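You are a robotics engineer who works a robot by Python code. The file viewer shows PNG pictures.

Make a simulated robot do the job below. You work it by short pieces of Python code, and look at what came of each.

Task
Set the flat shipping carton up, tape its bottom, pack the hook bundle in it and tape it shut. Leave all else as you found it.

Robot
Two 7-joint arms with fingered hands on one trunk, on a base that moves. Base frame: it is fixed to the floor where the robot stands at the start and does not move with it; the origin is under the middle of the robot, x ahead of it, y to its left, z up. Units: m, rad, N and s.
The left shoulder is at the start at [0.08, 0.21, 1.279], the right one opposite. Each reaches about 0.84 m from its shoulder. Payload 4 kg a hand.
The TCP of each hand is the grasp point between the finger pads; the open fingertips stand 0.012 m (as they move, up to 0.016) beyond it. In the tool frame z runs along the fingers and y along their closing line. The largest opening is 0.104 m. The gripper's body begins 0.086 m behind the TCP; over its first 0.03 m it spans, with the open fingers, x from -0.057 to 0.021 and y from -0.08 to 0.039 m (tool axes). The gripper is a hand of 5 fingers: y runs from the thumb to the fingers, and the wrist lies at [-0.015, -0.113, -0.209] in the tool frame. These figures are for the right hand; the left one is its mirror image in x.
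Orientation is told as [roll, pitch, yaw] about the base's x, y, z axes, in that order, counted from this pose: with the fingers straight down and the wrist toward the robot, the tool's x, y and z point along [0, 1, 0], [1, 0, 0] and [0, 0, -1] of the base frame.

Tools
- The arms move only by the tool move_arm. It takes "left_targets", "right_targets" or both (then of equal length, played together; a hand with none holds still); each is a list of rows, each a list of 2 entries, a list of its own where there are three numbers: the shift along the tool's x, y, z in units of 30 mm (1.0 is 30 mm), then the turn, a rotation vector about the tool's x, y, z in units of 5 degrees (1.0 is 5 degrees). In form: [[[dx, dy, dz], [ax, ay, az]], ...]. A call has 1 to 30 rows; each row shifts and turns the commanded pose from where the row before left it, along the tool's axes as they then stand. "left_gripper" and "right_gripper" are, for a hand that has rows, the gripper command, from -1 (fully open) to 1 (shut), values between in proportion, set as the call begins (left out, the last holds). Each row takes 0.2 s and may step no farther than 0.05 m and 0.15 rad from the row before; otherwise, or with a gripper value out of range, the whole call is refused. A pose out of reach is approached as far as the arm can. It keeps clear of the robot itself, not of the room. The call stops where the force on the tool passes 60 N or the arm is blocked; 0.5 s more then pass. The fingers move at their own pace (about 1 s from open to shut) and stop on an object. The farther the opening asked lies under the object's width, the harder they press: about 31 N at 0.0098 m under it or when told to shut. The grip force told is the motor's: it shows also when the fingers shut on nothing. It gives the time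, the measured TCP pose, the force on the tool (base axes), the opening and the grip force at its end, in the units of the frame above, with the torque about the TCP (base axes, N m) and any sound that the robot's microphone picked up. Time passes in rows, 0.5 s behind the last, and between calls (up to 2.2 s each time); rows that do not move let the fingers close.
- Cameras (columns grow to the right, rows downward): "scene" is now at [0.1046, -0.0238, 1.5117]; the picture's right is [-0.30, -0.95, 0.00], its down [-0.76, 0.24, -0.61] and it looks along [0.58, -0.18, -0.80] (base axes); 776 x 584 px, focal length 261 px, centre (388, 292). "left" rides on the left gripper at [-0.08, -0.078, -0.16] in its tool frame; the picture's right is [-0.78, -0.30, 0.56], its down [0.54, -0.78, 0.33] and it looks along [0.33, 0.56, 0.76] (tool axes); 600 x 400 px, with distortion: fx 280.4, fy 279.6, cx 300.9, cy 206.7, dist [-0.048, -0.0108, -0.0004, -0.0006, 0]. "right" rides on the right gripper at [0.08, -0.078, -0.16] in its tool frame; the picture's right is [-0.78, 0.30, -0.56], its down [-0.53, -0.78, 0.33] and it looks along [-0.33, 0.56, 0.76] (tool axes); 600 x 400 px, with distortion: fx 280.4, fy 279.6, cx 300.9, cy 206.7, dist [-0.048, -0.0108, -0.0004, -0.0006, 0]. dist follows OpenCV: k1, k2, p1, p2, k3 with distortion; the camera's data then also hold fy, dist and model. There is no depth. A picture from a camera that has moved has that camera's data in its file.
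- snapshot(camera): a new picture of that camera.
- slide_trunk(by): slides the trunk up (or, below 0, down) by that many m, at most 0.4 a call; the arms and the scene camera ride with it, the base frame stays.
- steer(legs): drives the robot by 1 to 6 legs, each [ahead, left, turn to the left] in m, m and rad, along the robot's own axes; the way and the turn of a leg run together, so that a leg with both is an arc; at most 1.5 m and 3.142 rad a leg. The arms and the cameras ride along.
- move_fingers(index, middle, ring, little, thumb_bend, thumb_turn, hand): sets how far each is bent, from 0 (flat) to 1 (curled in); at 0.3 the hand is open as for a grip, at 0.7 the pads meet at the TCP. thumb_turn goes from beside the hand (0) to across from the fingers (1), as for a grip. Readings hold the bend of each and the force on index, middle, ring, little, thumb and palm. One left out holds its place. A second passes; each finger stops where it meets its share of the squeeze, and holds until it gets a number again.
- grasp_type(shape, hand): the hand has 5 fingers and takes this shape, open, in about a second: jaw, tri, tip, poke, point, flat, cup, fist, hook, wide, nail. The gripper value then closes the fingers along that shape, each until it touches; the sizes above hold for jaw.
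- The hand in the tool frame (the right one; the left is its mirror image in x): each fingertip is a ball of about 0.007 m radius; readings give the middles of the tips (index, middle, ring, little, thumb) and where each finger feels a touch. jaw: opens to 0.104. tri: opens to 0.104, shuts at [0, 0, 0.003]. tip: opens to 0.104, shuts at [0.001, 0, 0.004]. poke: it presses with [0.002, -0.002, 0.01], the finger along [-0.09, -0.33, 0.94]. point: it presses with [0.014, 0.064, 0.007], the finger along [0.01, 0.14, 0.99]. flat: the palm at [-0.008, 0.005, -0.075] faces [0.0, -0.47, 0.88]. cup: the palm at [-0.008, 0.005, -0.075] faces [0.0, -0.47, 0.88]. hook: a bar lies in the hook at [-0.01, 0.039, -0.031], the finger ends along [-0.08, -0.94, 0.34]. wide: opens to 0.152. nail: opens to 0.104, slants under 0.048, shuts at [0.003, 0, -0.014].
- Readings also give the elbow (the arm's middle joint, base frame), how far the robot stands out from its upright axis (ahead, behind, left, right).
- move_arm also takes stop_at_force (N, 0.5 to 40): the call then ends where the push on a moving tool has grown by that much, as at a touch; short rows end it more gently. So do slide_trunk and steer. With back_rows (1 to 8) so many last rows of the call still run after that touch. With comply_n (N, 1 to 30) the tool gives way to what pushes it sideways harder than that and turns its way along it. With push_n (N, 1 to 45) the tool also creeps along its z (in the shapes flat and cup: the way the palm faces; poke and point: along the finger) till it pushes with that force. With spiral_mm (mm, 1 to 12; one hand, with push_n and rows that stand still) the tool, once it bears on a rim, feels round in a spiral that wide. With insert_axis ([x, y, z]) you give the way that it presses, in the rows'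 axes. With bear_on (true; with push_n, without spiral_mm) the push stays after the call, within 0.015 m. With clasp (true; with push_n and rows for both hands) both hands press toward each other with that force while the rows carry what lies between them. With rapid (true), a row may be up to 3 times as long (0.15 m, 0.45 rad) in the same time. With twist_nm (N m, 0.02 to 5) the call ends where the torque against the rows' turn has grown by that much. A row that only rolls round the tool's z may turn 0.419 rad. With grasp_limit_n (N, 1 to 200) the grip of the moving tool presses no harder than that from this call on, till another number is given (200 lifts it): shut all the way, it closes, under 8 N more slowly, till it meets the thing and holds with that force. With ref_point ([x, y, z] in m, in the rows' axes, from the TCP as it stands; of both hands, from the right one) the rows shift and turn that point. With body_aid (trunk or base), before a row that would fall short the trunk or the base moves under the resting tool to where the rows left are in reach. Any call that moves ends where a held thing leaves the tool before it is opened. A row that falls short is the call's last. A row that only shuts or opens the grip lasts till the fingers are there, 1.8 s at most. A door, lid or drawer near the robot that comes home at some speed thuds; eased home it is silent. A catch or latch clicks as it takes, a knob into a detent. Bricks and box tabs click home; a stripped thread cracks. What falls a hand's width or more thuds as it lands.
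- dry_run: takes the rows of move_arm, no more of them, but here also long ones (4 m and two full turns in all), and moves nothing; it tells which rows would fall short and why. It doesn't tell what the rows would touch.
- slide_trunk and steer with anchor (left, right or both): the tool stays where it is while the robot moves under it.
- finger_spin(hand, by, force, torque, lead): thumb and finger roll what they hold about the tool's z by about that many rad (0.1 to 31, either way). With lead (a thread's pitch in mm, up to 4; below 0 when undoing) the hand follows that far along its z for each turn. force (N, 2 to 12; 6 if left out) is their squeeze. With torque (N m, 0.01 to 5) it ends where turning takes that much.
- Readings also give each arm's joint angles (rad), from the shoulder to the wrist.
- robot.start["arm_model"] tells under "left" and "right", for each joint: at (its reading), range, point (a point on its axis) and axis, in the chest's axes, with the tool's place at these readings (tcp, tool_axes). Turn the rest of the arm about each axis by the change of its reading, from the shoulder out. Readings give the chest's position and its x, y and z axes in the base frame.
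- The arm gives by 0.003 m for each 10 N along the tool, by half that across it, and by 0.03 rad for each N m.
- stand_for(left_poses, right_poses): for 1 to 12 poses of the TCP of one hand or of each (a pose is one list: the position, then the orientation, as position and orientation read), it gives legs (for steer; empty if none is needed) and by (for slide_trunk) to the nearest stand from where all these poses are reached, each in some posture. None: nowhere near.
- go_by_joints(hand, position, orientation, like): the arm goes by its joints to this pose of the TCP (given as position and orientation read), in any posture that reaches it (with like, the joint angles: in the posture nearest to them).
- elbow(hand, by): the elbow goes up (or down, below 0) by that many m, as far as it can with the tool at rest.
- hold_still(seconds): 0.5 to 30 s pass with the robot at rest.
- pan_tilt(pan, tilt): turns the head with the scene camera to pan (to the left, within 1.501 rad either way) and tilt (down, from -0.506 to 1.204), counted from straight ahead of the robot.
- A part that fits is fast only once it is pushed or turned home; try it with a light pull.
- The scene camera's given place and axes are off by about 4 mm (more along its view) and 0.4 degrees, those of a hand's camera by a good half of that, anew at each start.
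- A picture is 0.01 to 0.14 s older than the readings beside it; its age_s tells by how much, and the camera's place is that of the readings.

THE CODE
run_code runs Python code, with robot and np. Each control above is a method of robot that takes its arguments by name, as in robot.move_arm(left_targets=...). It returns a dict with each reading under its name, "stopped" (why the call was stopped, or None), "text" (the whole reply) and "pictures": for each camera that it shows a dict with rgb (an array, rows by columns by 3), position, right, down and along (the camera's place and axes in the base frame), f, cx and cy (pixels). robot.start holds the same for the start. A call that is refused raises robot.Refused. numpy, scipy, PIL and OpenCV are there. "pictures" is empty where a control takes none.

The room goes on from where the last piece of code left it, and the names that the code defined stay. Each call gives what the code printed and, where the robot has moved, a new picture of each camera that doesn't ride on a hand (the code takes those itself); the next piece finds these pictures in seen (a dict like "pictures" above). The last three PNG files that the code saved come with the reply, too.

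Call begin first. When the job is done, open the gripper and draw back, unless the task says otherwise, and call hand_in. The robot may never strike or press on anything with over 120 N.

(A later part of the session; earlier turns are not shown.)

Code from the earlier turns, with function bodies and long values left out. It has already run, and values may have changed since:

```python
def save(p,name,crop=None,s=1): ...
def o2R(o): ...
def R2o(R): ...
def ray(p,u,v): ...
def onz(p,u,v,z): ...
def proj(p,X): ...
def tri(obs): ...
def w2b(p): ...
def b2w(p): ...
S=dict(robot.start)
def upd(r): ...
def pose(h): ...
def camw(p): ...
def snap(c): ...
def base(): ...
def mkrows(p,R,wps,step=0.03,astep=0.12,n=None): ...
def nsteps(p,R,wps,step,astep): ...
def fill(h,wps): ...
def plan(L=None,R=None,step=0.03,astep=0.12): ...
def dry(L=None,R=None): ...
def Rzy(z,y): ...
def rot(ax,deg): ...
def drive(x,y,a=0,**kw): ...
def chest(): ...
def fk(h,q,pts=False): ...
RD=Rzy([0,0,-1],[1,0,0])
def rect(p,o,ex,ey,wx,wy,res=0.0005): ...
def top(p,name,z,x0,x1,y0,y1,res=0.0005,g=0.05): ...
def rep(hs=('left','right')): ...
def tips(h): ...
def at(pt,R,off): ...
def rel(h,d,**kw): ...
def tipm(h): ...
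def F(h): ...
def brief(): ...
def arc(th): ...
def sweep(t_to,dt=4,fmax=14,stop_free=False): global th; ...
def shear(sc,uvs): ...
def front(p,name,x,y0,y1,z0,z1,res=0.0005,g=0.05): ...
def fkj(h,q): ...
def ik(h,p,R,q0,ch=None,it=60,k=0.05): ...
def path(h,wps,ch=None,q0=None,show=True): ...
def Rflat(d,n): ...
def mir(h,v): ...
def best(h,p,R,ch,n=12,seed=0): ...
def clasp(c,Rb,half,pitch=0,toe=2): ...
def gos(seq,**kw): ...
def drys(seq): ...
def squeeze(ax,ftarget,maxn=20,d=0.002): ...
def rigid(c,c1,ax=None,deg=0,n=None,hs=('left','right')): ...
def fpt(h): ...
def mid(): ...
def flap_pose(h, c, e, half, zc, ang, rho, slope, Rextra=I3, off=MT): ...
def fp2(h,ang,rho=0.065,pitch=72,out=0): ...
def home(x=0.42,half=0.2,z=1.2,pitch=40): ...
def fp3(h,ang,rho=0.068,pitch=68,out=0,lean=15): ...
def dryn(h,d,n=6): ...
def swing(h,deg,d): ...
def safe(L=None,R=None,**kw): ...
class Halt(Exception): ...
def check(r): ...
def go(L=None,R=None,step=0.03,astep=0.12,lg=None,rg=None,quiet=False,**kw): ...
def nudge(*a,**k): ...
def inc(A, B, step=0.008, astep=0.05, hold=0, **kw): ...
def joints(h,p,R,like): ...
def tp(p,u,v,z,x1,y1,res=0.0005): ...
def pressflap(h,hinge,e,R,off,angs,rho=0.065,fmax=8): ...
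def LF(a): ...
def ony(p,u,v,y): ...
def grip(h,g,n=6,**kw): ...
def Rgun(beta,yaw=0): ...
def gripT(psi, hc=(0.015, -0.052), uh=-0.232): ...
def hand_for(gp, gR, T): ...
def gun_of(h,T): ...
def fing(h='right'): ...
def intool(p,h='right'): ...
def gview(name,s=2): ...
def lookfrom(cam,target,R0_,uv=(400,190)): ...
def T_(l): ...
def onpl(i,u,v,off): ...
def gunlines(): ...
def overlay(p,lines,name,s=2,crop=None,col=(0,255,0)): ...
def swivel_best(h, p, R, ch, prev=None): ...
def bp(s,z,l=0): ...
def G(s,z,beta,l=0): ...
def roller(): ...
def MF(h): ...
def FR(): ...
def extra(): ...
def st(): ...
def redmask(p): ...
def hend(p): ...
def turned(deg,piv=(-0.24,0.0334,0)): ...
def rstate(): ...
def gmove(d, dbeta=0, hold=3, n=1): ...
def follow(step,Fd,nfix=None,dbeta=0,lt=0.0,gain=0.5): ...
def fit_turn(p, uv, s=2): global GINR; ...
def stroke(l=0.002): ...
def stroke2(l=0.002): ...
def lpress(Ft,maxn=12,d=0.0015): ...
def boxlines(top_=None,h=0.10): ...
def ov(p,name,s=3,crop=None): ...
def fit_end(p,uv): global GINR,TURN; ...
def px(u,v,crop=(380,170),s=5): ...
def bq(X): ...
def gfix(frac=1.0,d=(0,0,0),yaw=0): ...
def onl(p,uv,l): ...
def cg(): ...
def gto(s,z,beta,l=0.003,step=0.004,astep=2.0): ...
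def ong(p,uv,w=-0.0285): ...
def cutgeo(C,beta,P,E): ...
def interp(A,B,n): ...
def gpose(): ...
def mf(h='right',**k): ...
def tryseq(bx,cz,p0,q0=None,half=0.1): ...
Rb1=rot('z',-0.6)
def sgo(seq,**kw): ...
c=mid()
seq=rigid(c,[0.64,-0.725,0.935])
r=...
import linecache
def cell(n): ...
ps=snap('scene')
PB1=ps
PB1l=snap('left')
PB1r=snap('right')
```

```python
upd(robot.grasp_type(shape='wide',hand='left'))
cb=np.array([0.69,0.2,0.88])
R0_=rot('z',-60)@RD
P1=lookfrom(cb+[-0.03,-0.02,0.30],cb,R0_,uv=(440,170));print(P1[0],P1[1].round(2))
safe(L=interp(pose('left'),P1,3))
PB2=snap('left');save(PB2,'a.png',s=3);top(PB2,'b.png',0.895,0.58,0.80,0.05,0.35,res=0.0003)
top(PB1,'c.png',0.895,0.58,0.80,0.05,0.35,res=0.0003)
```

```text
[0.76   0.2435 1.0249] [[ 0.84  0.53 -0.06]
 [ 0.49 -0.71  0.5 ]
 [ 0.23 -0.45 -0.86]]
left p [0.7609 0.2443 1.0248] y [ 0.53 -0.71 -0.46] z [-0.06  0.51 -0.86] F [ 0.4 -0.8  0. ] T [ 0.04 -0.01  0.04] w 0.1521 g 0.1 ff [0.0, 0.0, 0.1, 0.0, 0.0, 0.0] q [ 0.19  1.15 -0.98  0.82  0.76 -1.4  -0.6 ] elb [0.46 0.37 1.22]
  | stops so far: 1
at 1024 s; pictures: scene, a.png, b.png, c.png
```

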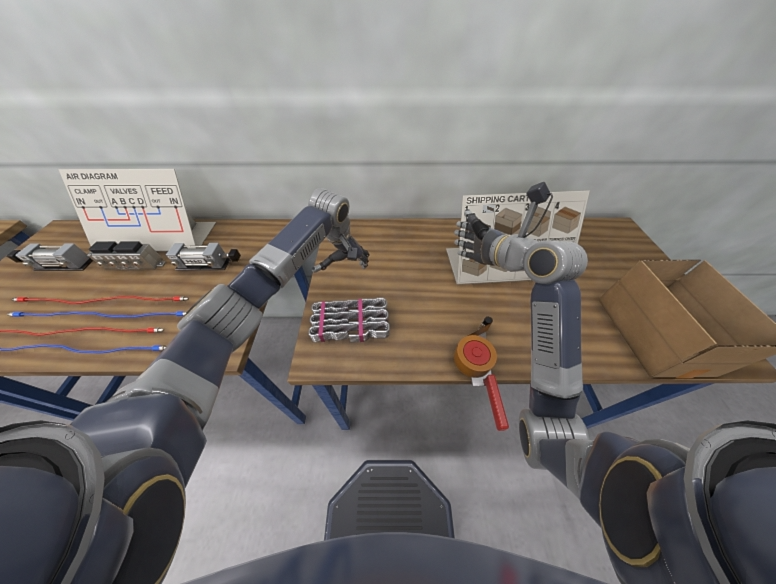

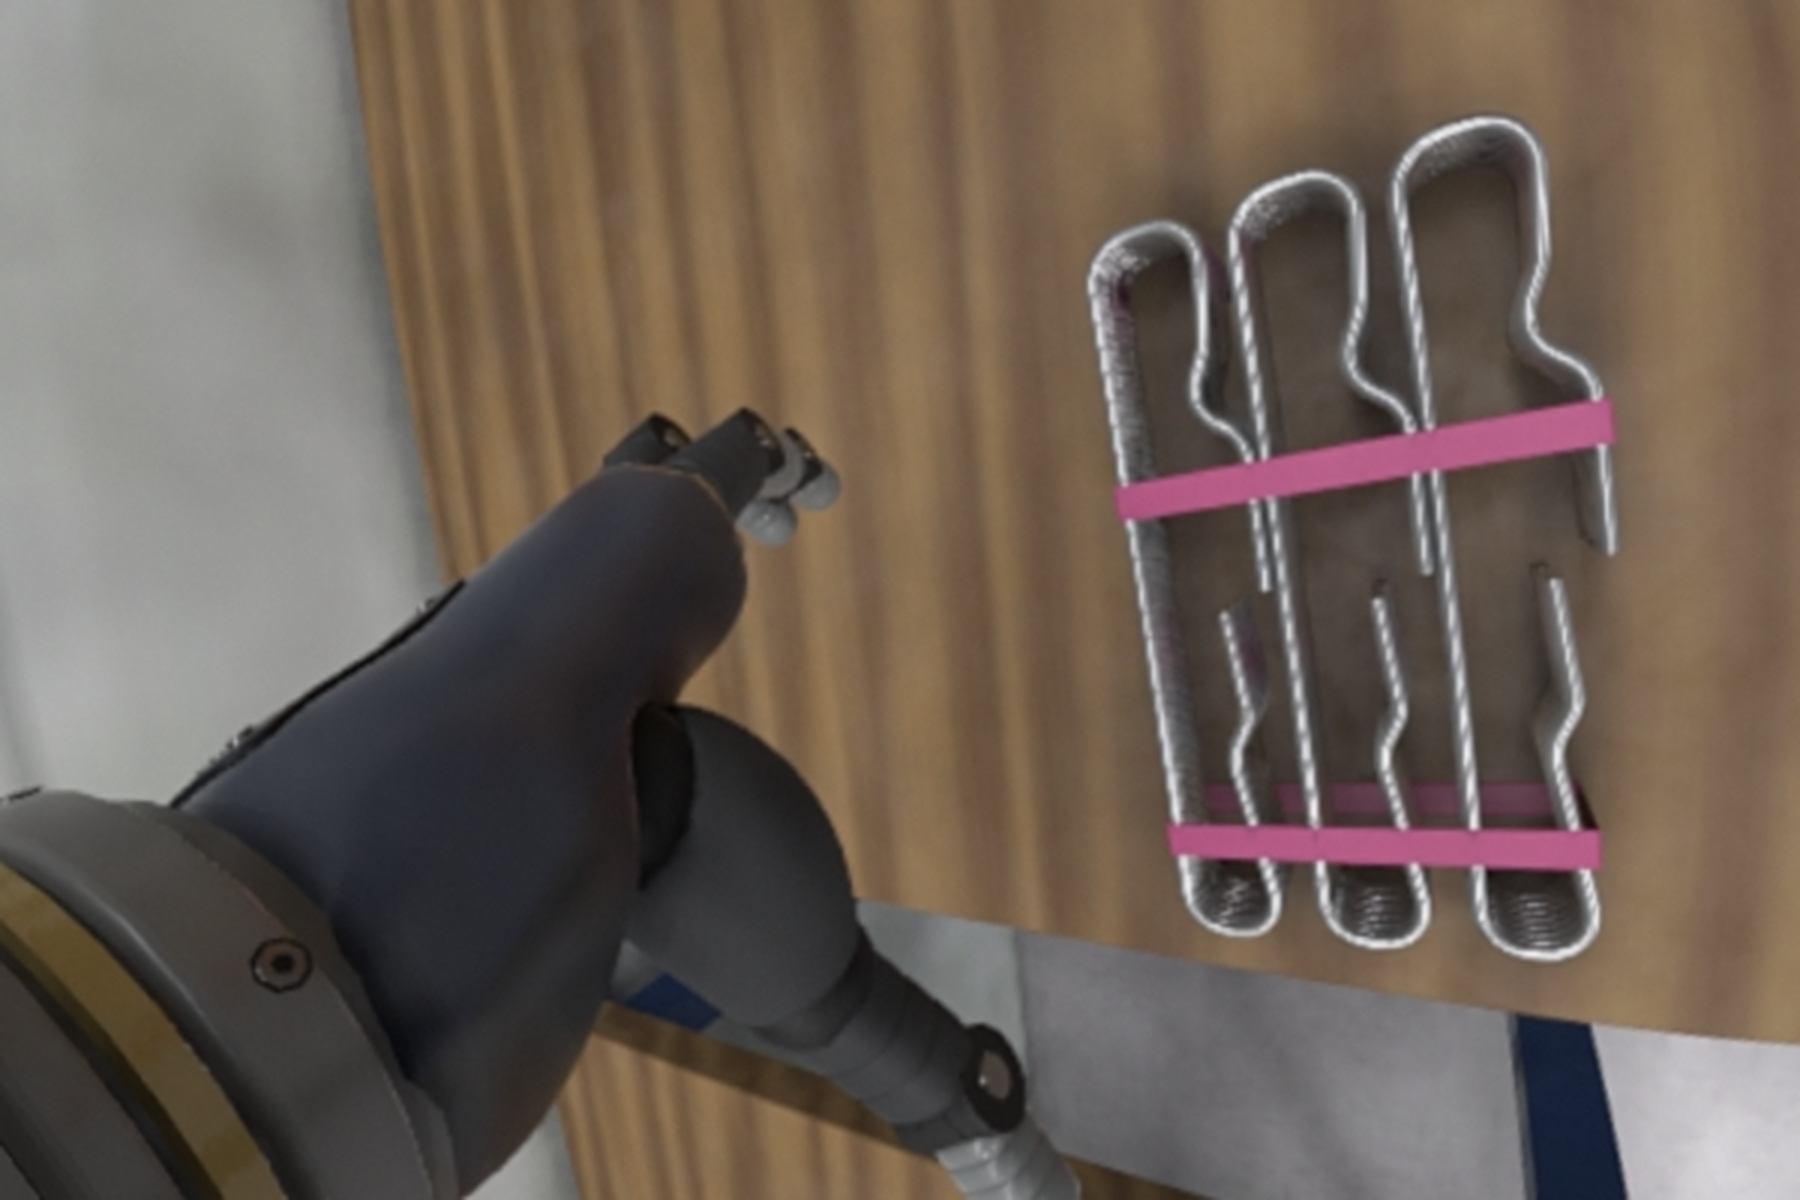

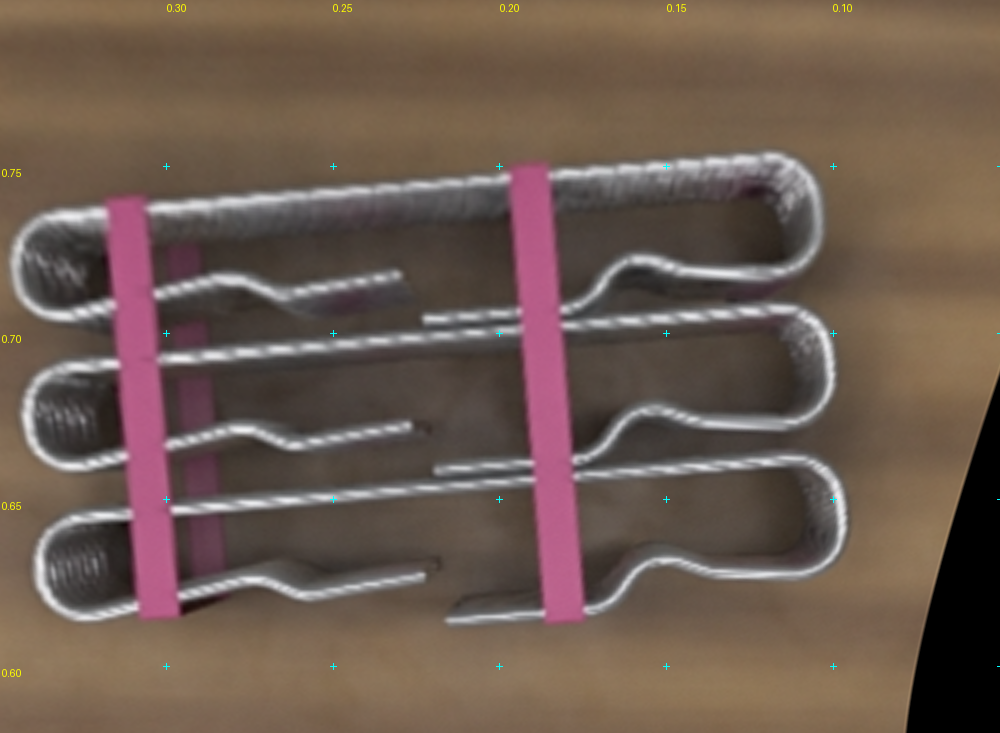

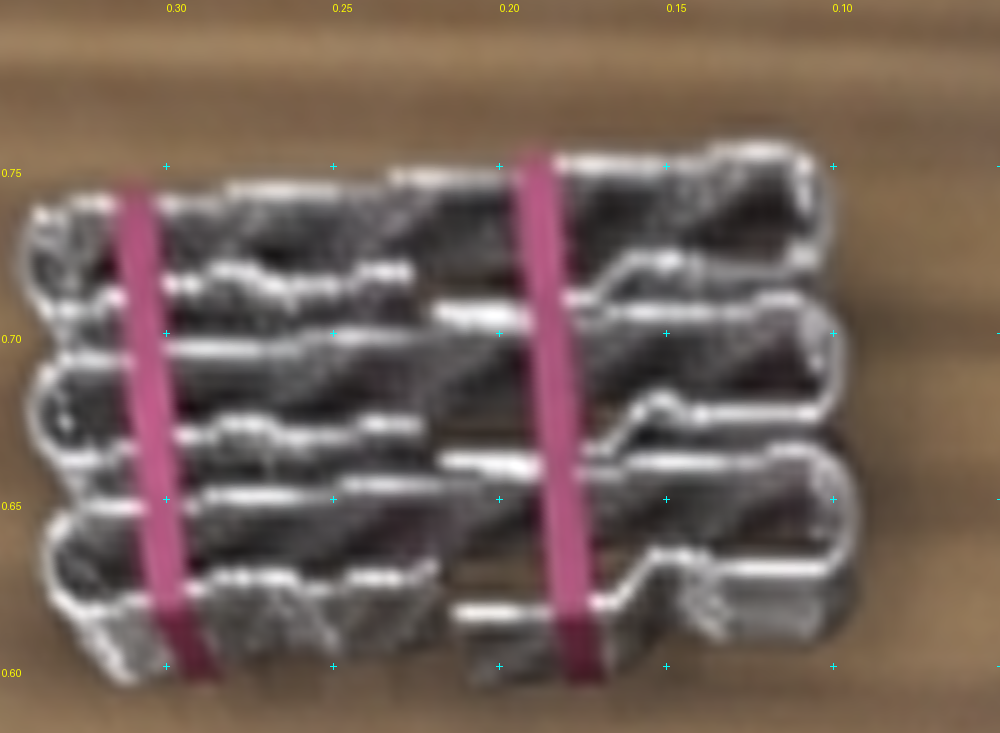

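```python
upd(robot.grasp_type(shape='jaw',hand='left'))
RB=rot('z',4.5)@rot('y',6)@RD;GB=np.array([0.6987,0.2185,0.880])
safe(L=interp(pose('left'),(GB+[0,0,0.09],RB),3),lg=-1.0)
go(L=[(GB+[0,0,0.04],RB)],step=0.01,quiet=True)
print(tips('left').round(4))
pl=snap('left');save(pl,'a.png',s=3)
ps=snap('scene');save(ps,'b.png',crop=(290,240,420,360),s=8)
```

```text
left p [0.6972 0.2177 0.9703] y [ 0.99  0.08 -0.1 ] z [-0.1  -0.01 -0.99] F [-0.2 -0.7  0.4] T [-0.01  0.02 -0.03] w 0.0959 g 0.0 ff [0.1, 0.1, 0.1, 0.1, 0.0, 0.0] q [ 0.39  0.68 -0.96  1.36  0.23 -1.33  0.65] elb [0.36 0.39 1.12]
  | stops so far: 1
[[0.759  0.2152 0.9125]
 [0.7588 0.2324 0.9112]
 [0.7581 0.2472 0.9141]
 [0.7545 0.2646 0.934 ]
 [0.6414 0.2119 0.9253]]
at 1031 s; pictures: scene, a.png, b.png
```

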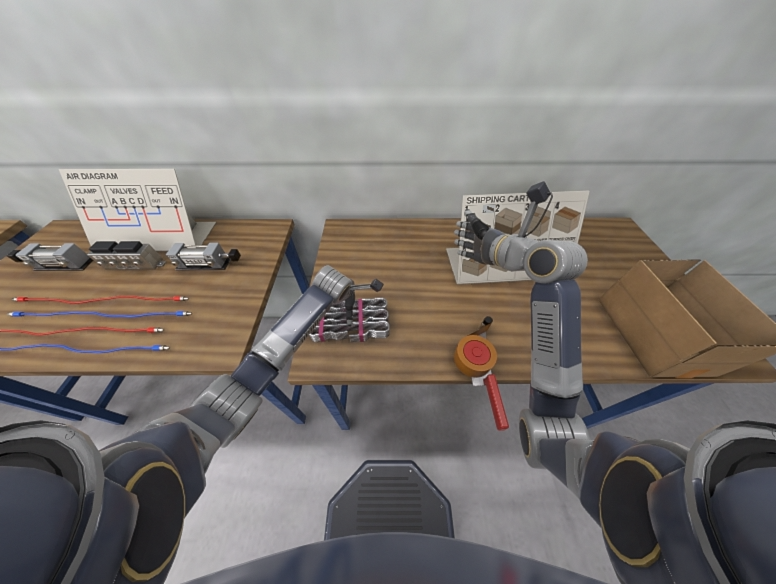

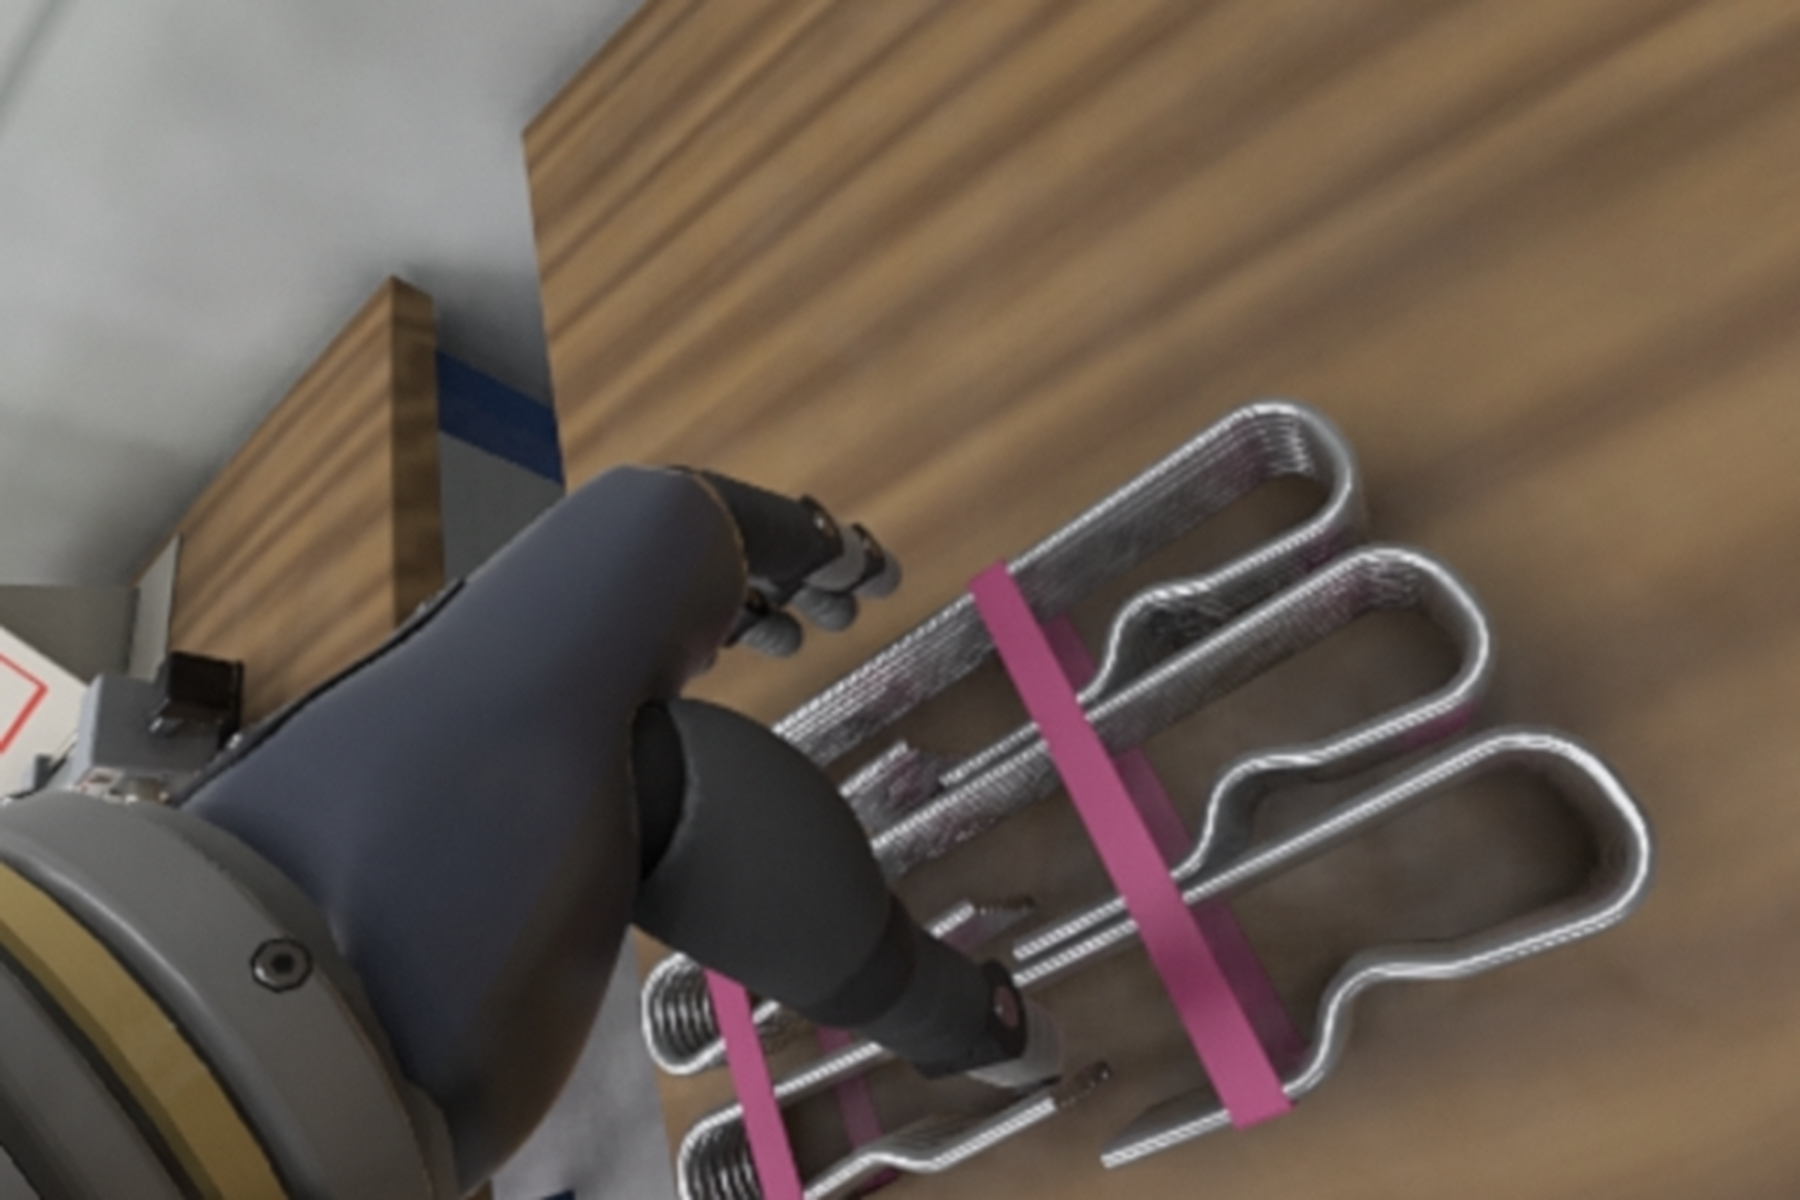

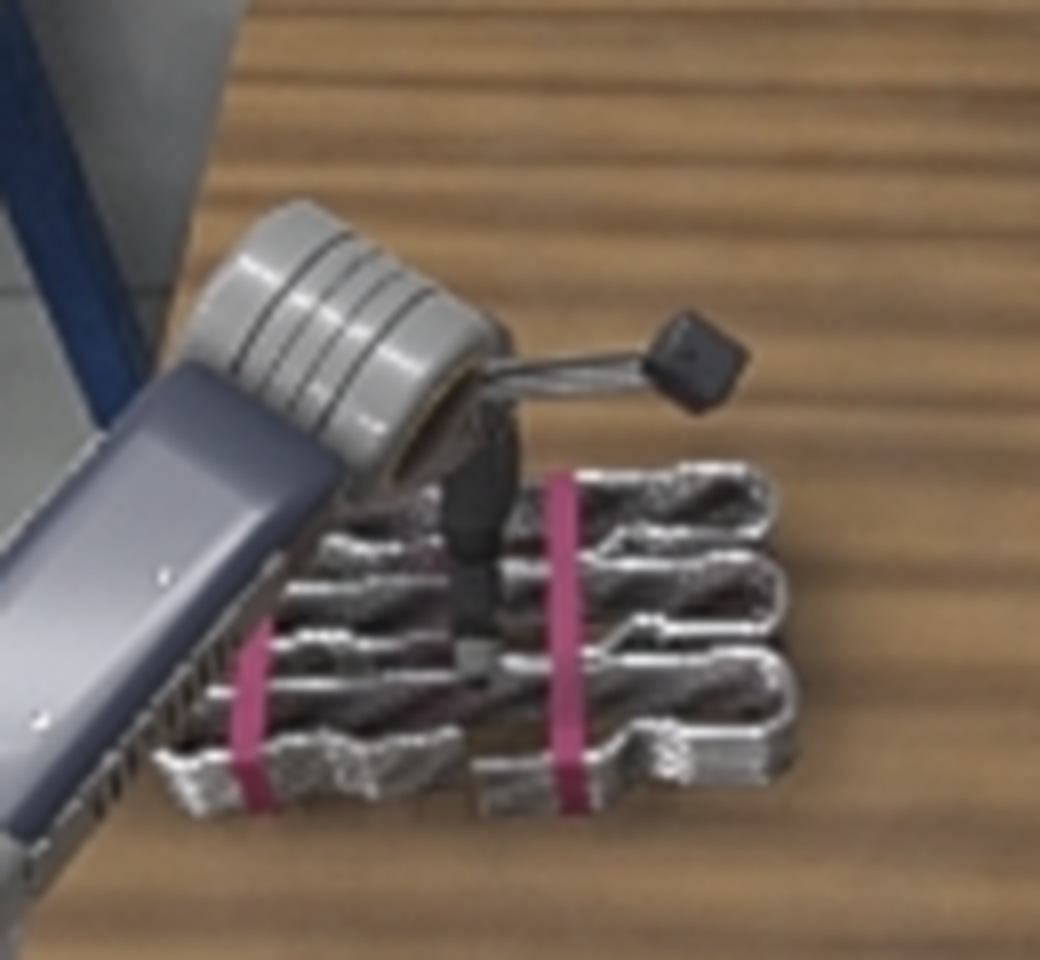

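```python
r=go(L=[(GB,RB)],step=0.004,stop_at_force=3)
print(tips('left').round(4))
save(snap('left'),'a.png',s=2)
```

```text
left p [0.6997 0.2191 0.8838] y [ 0.99  0.08 -0.1 ] z [-0.1  -0.01 -0.99] F [1.9 0.3 1.2] T [ 0.01  0.09 -0.01] w 0.1014 g 0.1 ff [2.8, 0.0, 0.0, 0.0, 1.3, 0.0] q [ 0.37  0.61 -1.    1.15  0.17 -1.08  0.68] elb [0.35 0.38 1.1 ]
STOPPED stopped in row 11 (left hand): the force on the tool changed by as much as was asked; the commanded pose now lies on the row's line, as far along as the tool got
  | left_touch: [[-0.0082, 0.0447, -0.022], -, -, -, [-0.0013, -0.0492, -0.0117]]
  | stops so far: 1
  | stopped in row 11 (left hand): the force on the tool changed by as much as was asked; the commanded pose now lies on the row's line, as far along as the tool got
[[0.7582 0.2175 0.8746]
 [0.7583 0.2348 0.8745]
 [0.7575 0.2497 0.8774]
 [0.7539 0.267  0.8973]
 [0.6395 0.2138 0.8895]]
at 1036 s; pictures: scene, a.png
```

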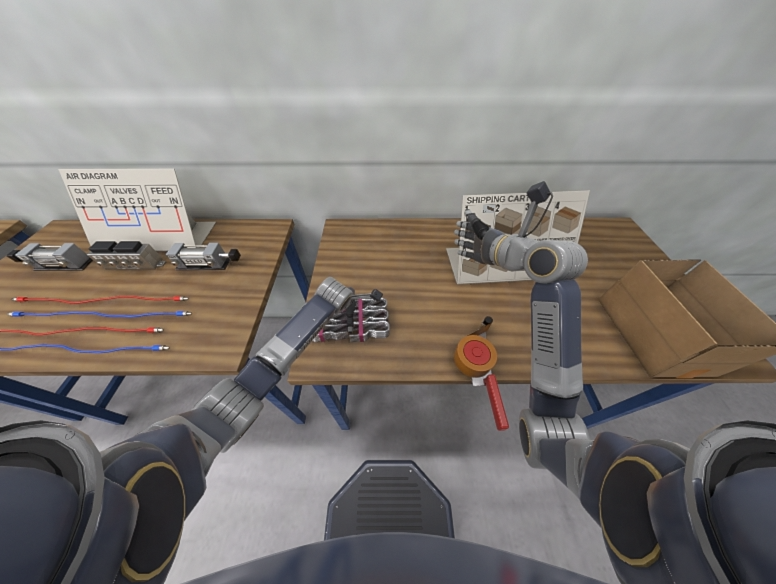

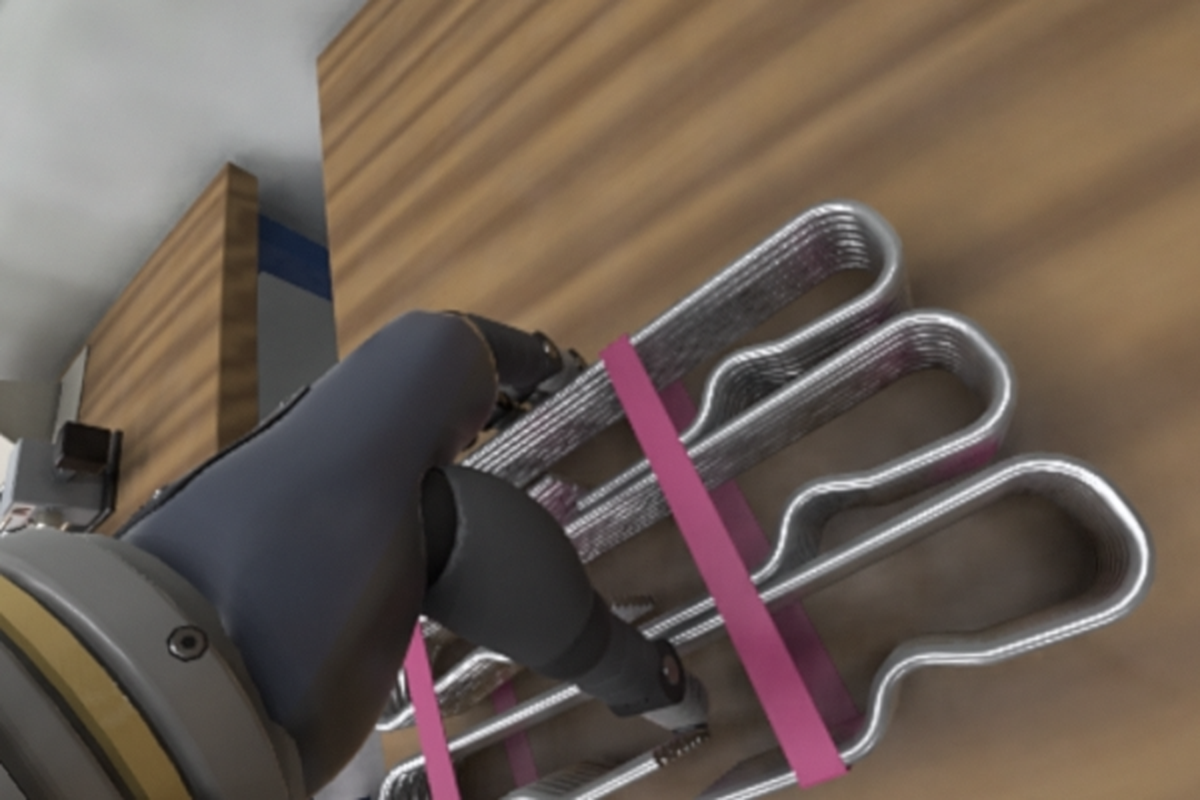

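```python
mf('left',index=0.26,middle=0.28,ring=0.28,thumb_bend=0.28)
r=go(L=[(GB+[0.001,0,-0.0005],RB)],step=0.002,stop_at_force=3,quiet=True)
print(pose('left')[0],tips('left').round(4))
grip('left',1.0,n=6,grasp_limit_n=200);fing('left')
for i in range(4):
    nudge(dl=[0,0,0.003],hold=3);print(pose('left')[0],MF('left').round(1),b2w(S['left_wrist_torque']).round(2),S['left_finger forces'],S['left_gripper_width'])
fing('left')
PG1=snap('left');save(PG1,'a.png',s=2);save(snap('scene'),'b.png',crop=(290,240,420,360),s=8)
```

```text
[0.29, 0.28, 0.28, 0.31, 0.28, 0.97] [0.0, 0.1, 0.1, 0.0, 0.1, 0.0] [ 0.2  0.4 -0.1] None ['stops so far: 1']
left p [0.6993 0.2164 0.8801] y [ 0.99  0.08 -0.11] z [-0.11 -0.   -0.99] F [-5.6  0.8  2. ] T [-0.03 -0.06 -0.08] w 0.1048 g 3.5 ff [0.1, 0.0, 0.0, 0.2, 6.0, 0.0] q [ 0.35  0.61 -1.    1.13  0.17 -1.07  0.69] elb [0.35 0.38 1.1 ]
STOPPED stopped in row 3 (left hand): the force on the tool changed by as much as was asked; the commanded pose now lies on the row's line, as far along as the tool got
  | left_touch: [-, -, -, -, [-0.0012, -0.049, -0.014]]
  | stops so far: 1
  | stopped in row 3 (left hand): the force on the tool changed by as much as was asked; the commanded pose now lies on the row's line, as far along as the tool got
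[0.6993 0.2164 0.8801] [[0.7618 0.2148 0.8728]
 [0.7594 0.2326 0.8697]
 [0.7587 0.2476 0.874 ]
 [0.7535 0.2645 0.8936]
 [0.6421 0.2115 0.8838]]
left p [0.6995 0.2174 0.8814] y [ 0.99  0.08 -0.11] z [-0.11 -0.01 -0.99] F [-3.  -0.8  4.3] T [-0.01 -0.07 -0.05] w 0.0912 g 31.3 ff [26.6, 8.0, 4.7, 0.0, 42.9, 0.1] q [ 0.36  0.61 -0.99  1.13  0.17 -1.07  0.69] elb [0.35 0.38 1.1 ]
  | left_mean force: [-2.03, 0.35, 2.38]
  | left_touch: [[-0.0082, 0.0455, -0.0234], [0.0108, 0.0473, 0.0052], [0.0279, 0.0474, 0.0007], -, [-0.001, -0.05, -0.0136]]
  | right_mean force: [0.09, 0.04, -0.01]
  | stops so far: 1
[0.35, 0.35, 0.36, 0.33, 0.37, 0.97] [26.6, 8.0, 4.7, 0.0, 42.9, 0.1] F [-3.  -0.8  4.3] T [-0.01 -0.07 -0.05] 
   tips [[-0.0068, 0.0533, 0.0041], [0.0109, 0.0521, 0.004], [0.028, 0.0523, 0.0], [0.0424, 0.0554, -0.0173], [-0.0001, -0.0557, 0.0021]] 
   touch [[-0.0082, 0.0455, -0.0234], [0.0108, 0.0473, 0.0052], [0.0279, 0.0474, 0.0007], None, [-0.001, -0.05, -0.0136]]
[0.6994 0.2172 0.8816] [-2.8  0.3 -1.1] [-0.04 -0.05 -0.1 ] [26.6, 8.3, 4.8, 0.1, 42.4, 0.1] 0.0912
[0.6998 0.2179 0.8821] [-2.4  0.2 -8.4] [-0.02 -0.06 -0.04] [25.5, 8.4, 5.2, 0.1, 40.7, 0.1] 0.0911
[0.6989 0.2177 0.8827] [ -0.7  -0.3 -16.4] [-0.06 -0.05 -0.01] [24.5, 8.8, 5.4, 0.1, 37.9, 0.0] 0.0912
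[0.6999 0.2181 0.8863] [ -1.1  -0.4 -17.2] [-0.06 -0.08 -0.01] [21.6, 8.7, 5.5, 0.1, 35.4, 0.0] 0.0914
[0.35, 0.35, 0.36, 0.33, 0.37, 0.98] [21.6, 8.7, 5.5, 0.1, 35.4, 0.0] F [ -1.    0.7 -17. ] T [-0.06 -0.08 -0.01] 
   tips [[-0.0068, 0.0533, 0.0041], [0.0104, 0.0535, 0.0045], [0.0273, 0.0521, 0.0], [0.0424, 0.0554, -0.0173], [-0.0001, -0.0557, 0.0021]] 
   touch [[-0.008, 0.0453, -0.0234], [0.0105, 0.0481, 0.005], [0.0277, 0.0491, 0.0008], None, [-0.0003, -0.0501, -0.0106]]
at 1044 s; pictures: scene, a.png, b.png
```

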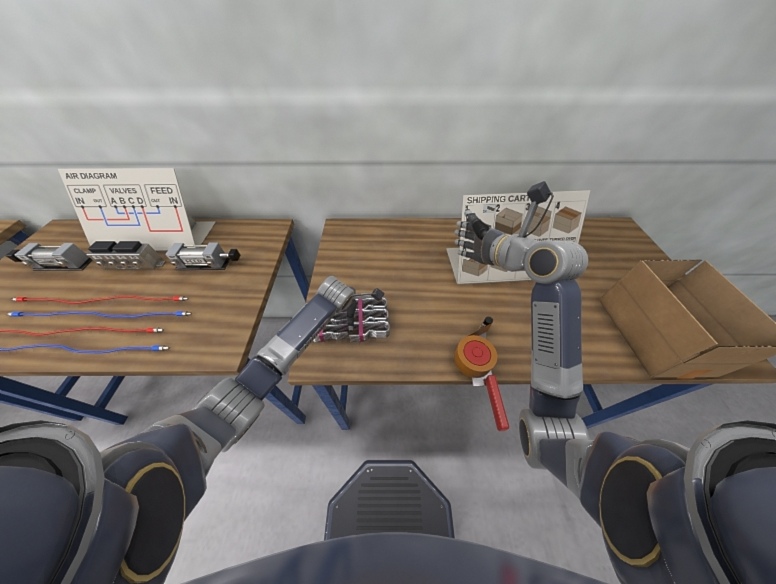

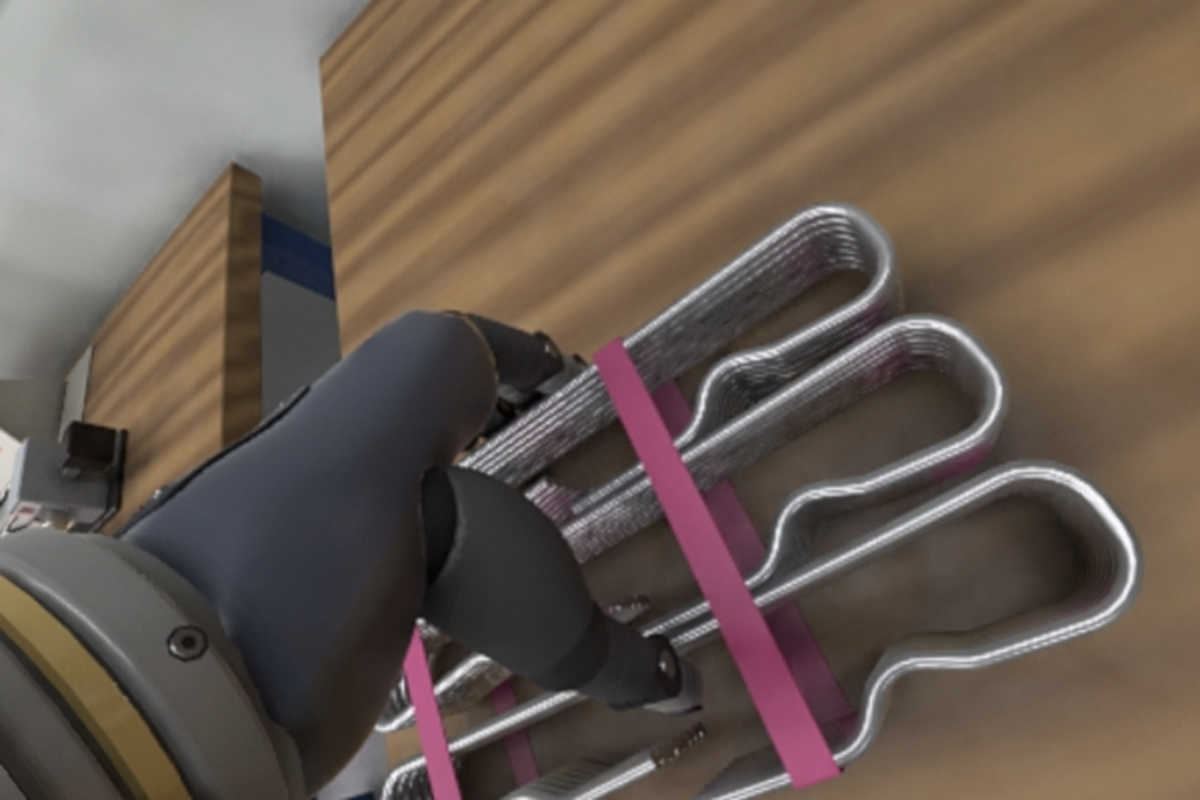

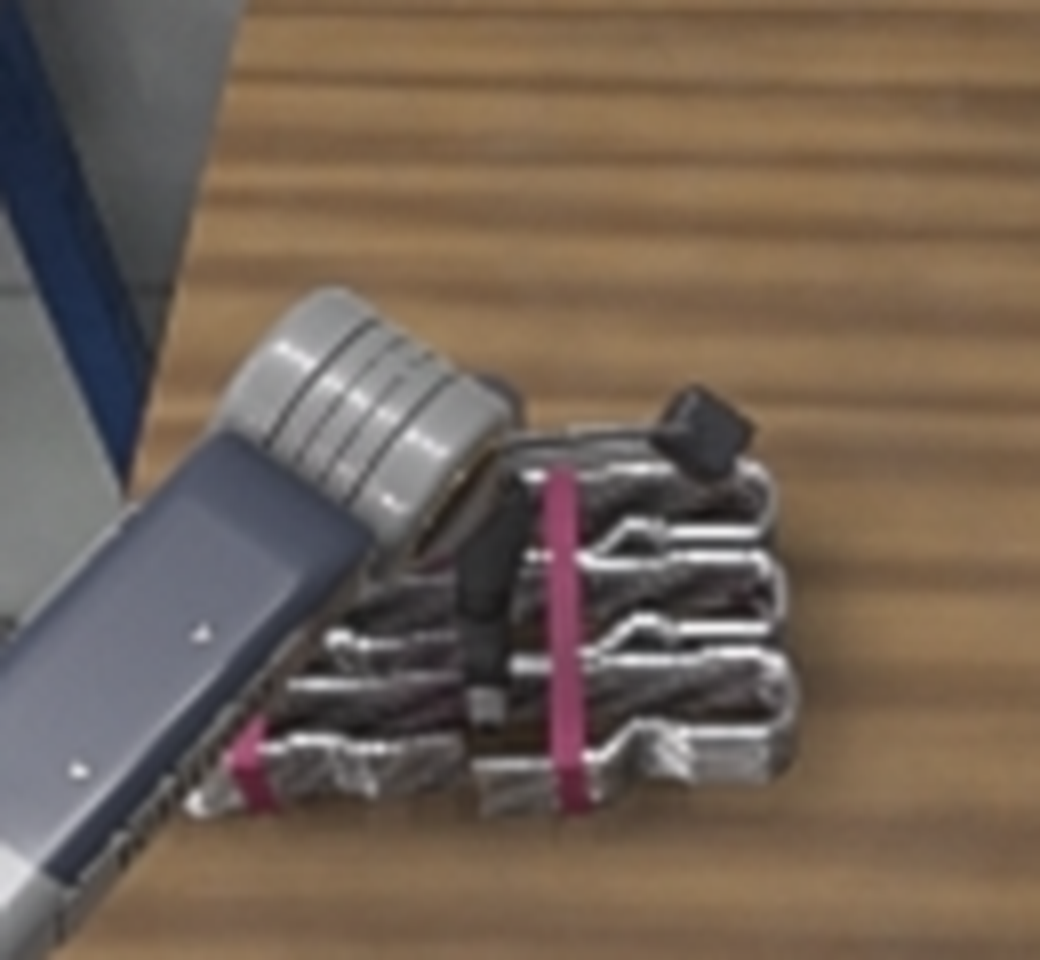

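```python
def ls(): print(pose('left')[0],MF('left').round(1),b2w(S['left_wrist_torque']).round(2),S['left_finger forces'],S['left_gripper_width'],[None if t is None else t[2] for t in S.get('left_touch',[])],S['stopped'] or '')
nudge(dl=[0,0,0.003],hold=3);ls()
for i in range(3): upd(robot.hold_still(seconds=2));ls()
save(snap('left'),'a.png',s=2)
```

```text
[0.7016 0.217  0.8976] [ -0.2   0.2 -13.7] [-0.07 -0.11 -0.06] [15.1, 8.7, 5.6, 0.1, 27.1, 0.0] 0.0927 [-0.0015, 0.0051, 0.0014, None, 0.0012] 
[0.7016 0.217  0.8976] [ 2.  -0.  -7.9] [-0.   -0.1  -0.05] [15.5, 9.4, 6.0, 0.0, 26.5, 0.0] 0.0929 [-0.0008, 0.0053, 0.0017, None, 0.0026] 
[0.7016 0.217  0.8976] [ 2.7 -0.1 -7.4] [-0.04 -0.1  -0.1 ] [15.3, 9.8, 5.7, 0.0, 26.3, 0.1] 0.0929 [-0.0006, 0.0046, 0.0011, None, 0.0026] 
[0.7018 0.217  0.8977] [ 2.5  0.2 -7.5] [ 0.04 -0.18 -0.12] [15.1, 9.9, 5.9, 0.1, 26.3, 0.1] 0.0929 [-0.0014, 0.0049, 0.0012, None, 0.0024]
at 1050 s; pictures: scene, a.png
```

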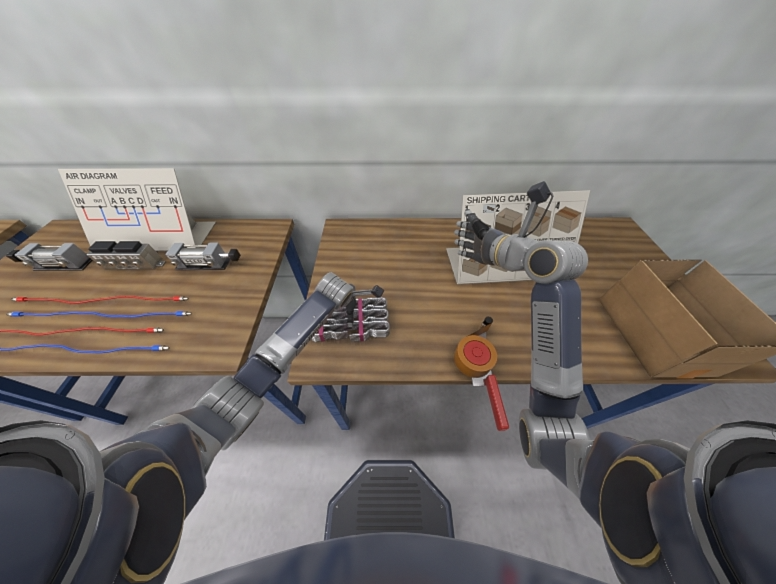

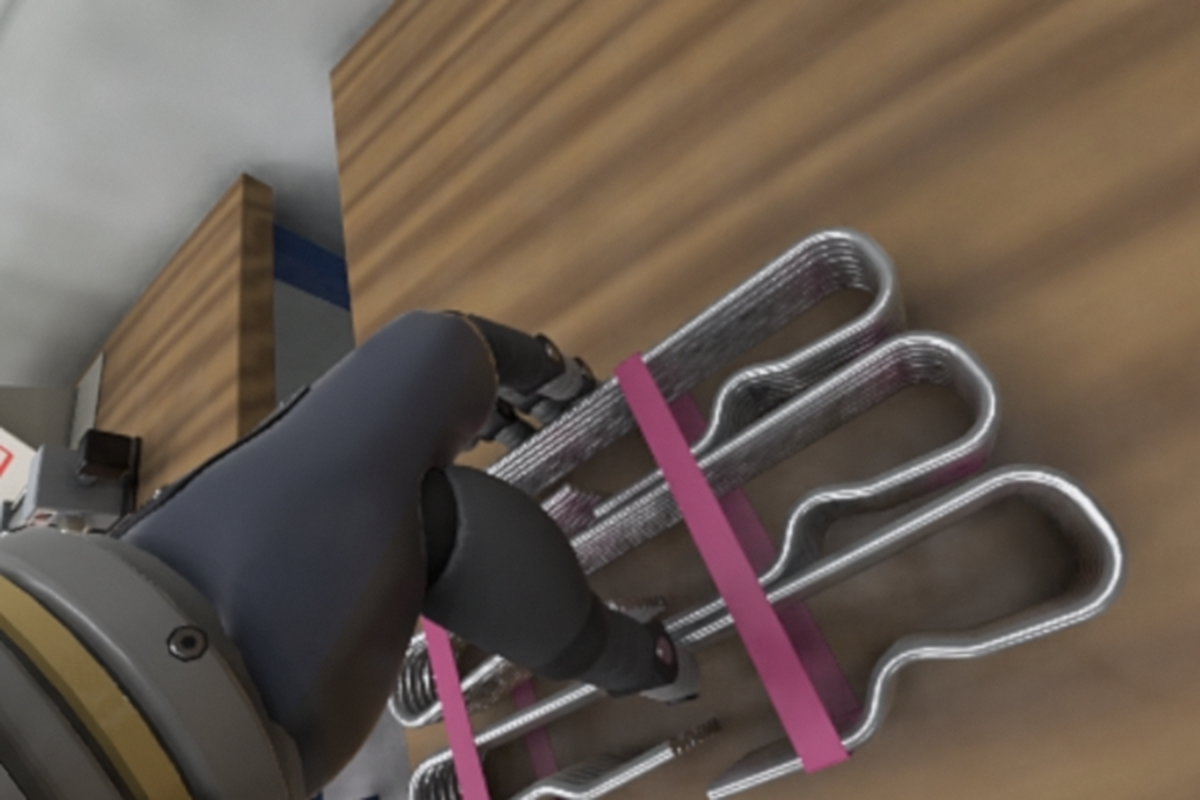

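```python
for i in range(5):
    nudge(dl=[0,0,-0.002],hold=3);ls()
    if MF('left')[2]>-0.5: break
grip('left',-1.0,n=3)
p,R=pose('left');go(L=[(p+[0,0,0.05],R)],step=0.008,quiet=True);print(F('left').round(1))
pl=snap('left');top(pl,'a.png',0.899,0.59,0.78,0.07,0.36,res=0.00025,g=0.02)
top(PB2,'b.png',0.899,0.59,0.78,0.07,0.36,res=0.00025,g=0.02)
```

```text
[0.7018 0.2171 0.8975] [ 1.8  0.6 -3.2] [ 0.01 -0.16 -0.14] [15.0, 9.7, 5.7, 0.0, 26.5, 0.0] 0.0929 [-0.0005, 0.0049, 0.0001, None, 0.0015] 
[0.7019 0.217  0.8973] [3.4 0.5 1.4] [ 0.05 -0.1  -0.12] [15.2, 9.7, 5.8, 0.0, 26.8, 0.1] 0.0927 [-0.0006, 0.0047, 0.001, None, 0.0019] 
left p [0.7011 0.2185 0.8986] y [ 0.99  0.08 -0.1 ] z [-0.1  -0.   -0.99] F [1.1 0.3 0. ] T [0.   0.03 0.02] w 0.1023 g 0.1 ff [0.8, 0.0, 0.0, 0.0, 0.0, 0.0] q [ 0.37  0.61 -0.98  1.19  0.16 -1.12  0.68] elb [0.35 0.38 1.1 ]
  | left_mean force: [0.09, 0.18, -2.41]
  | left_touch: [[-0.0075, 0.0458, -0.0058], -, -, -, -]
  | right_mean force: [-0.1, 0.16, 0.05]
  | stops so far: 1
[ 0.3 -0.4  0.2]
at 1057 s; pictures: scene, a.png, b.png
```

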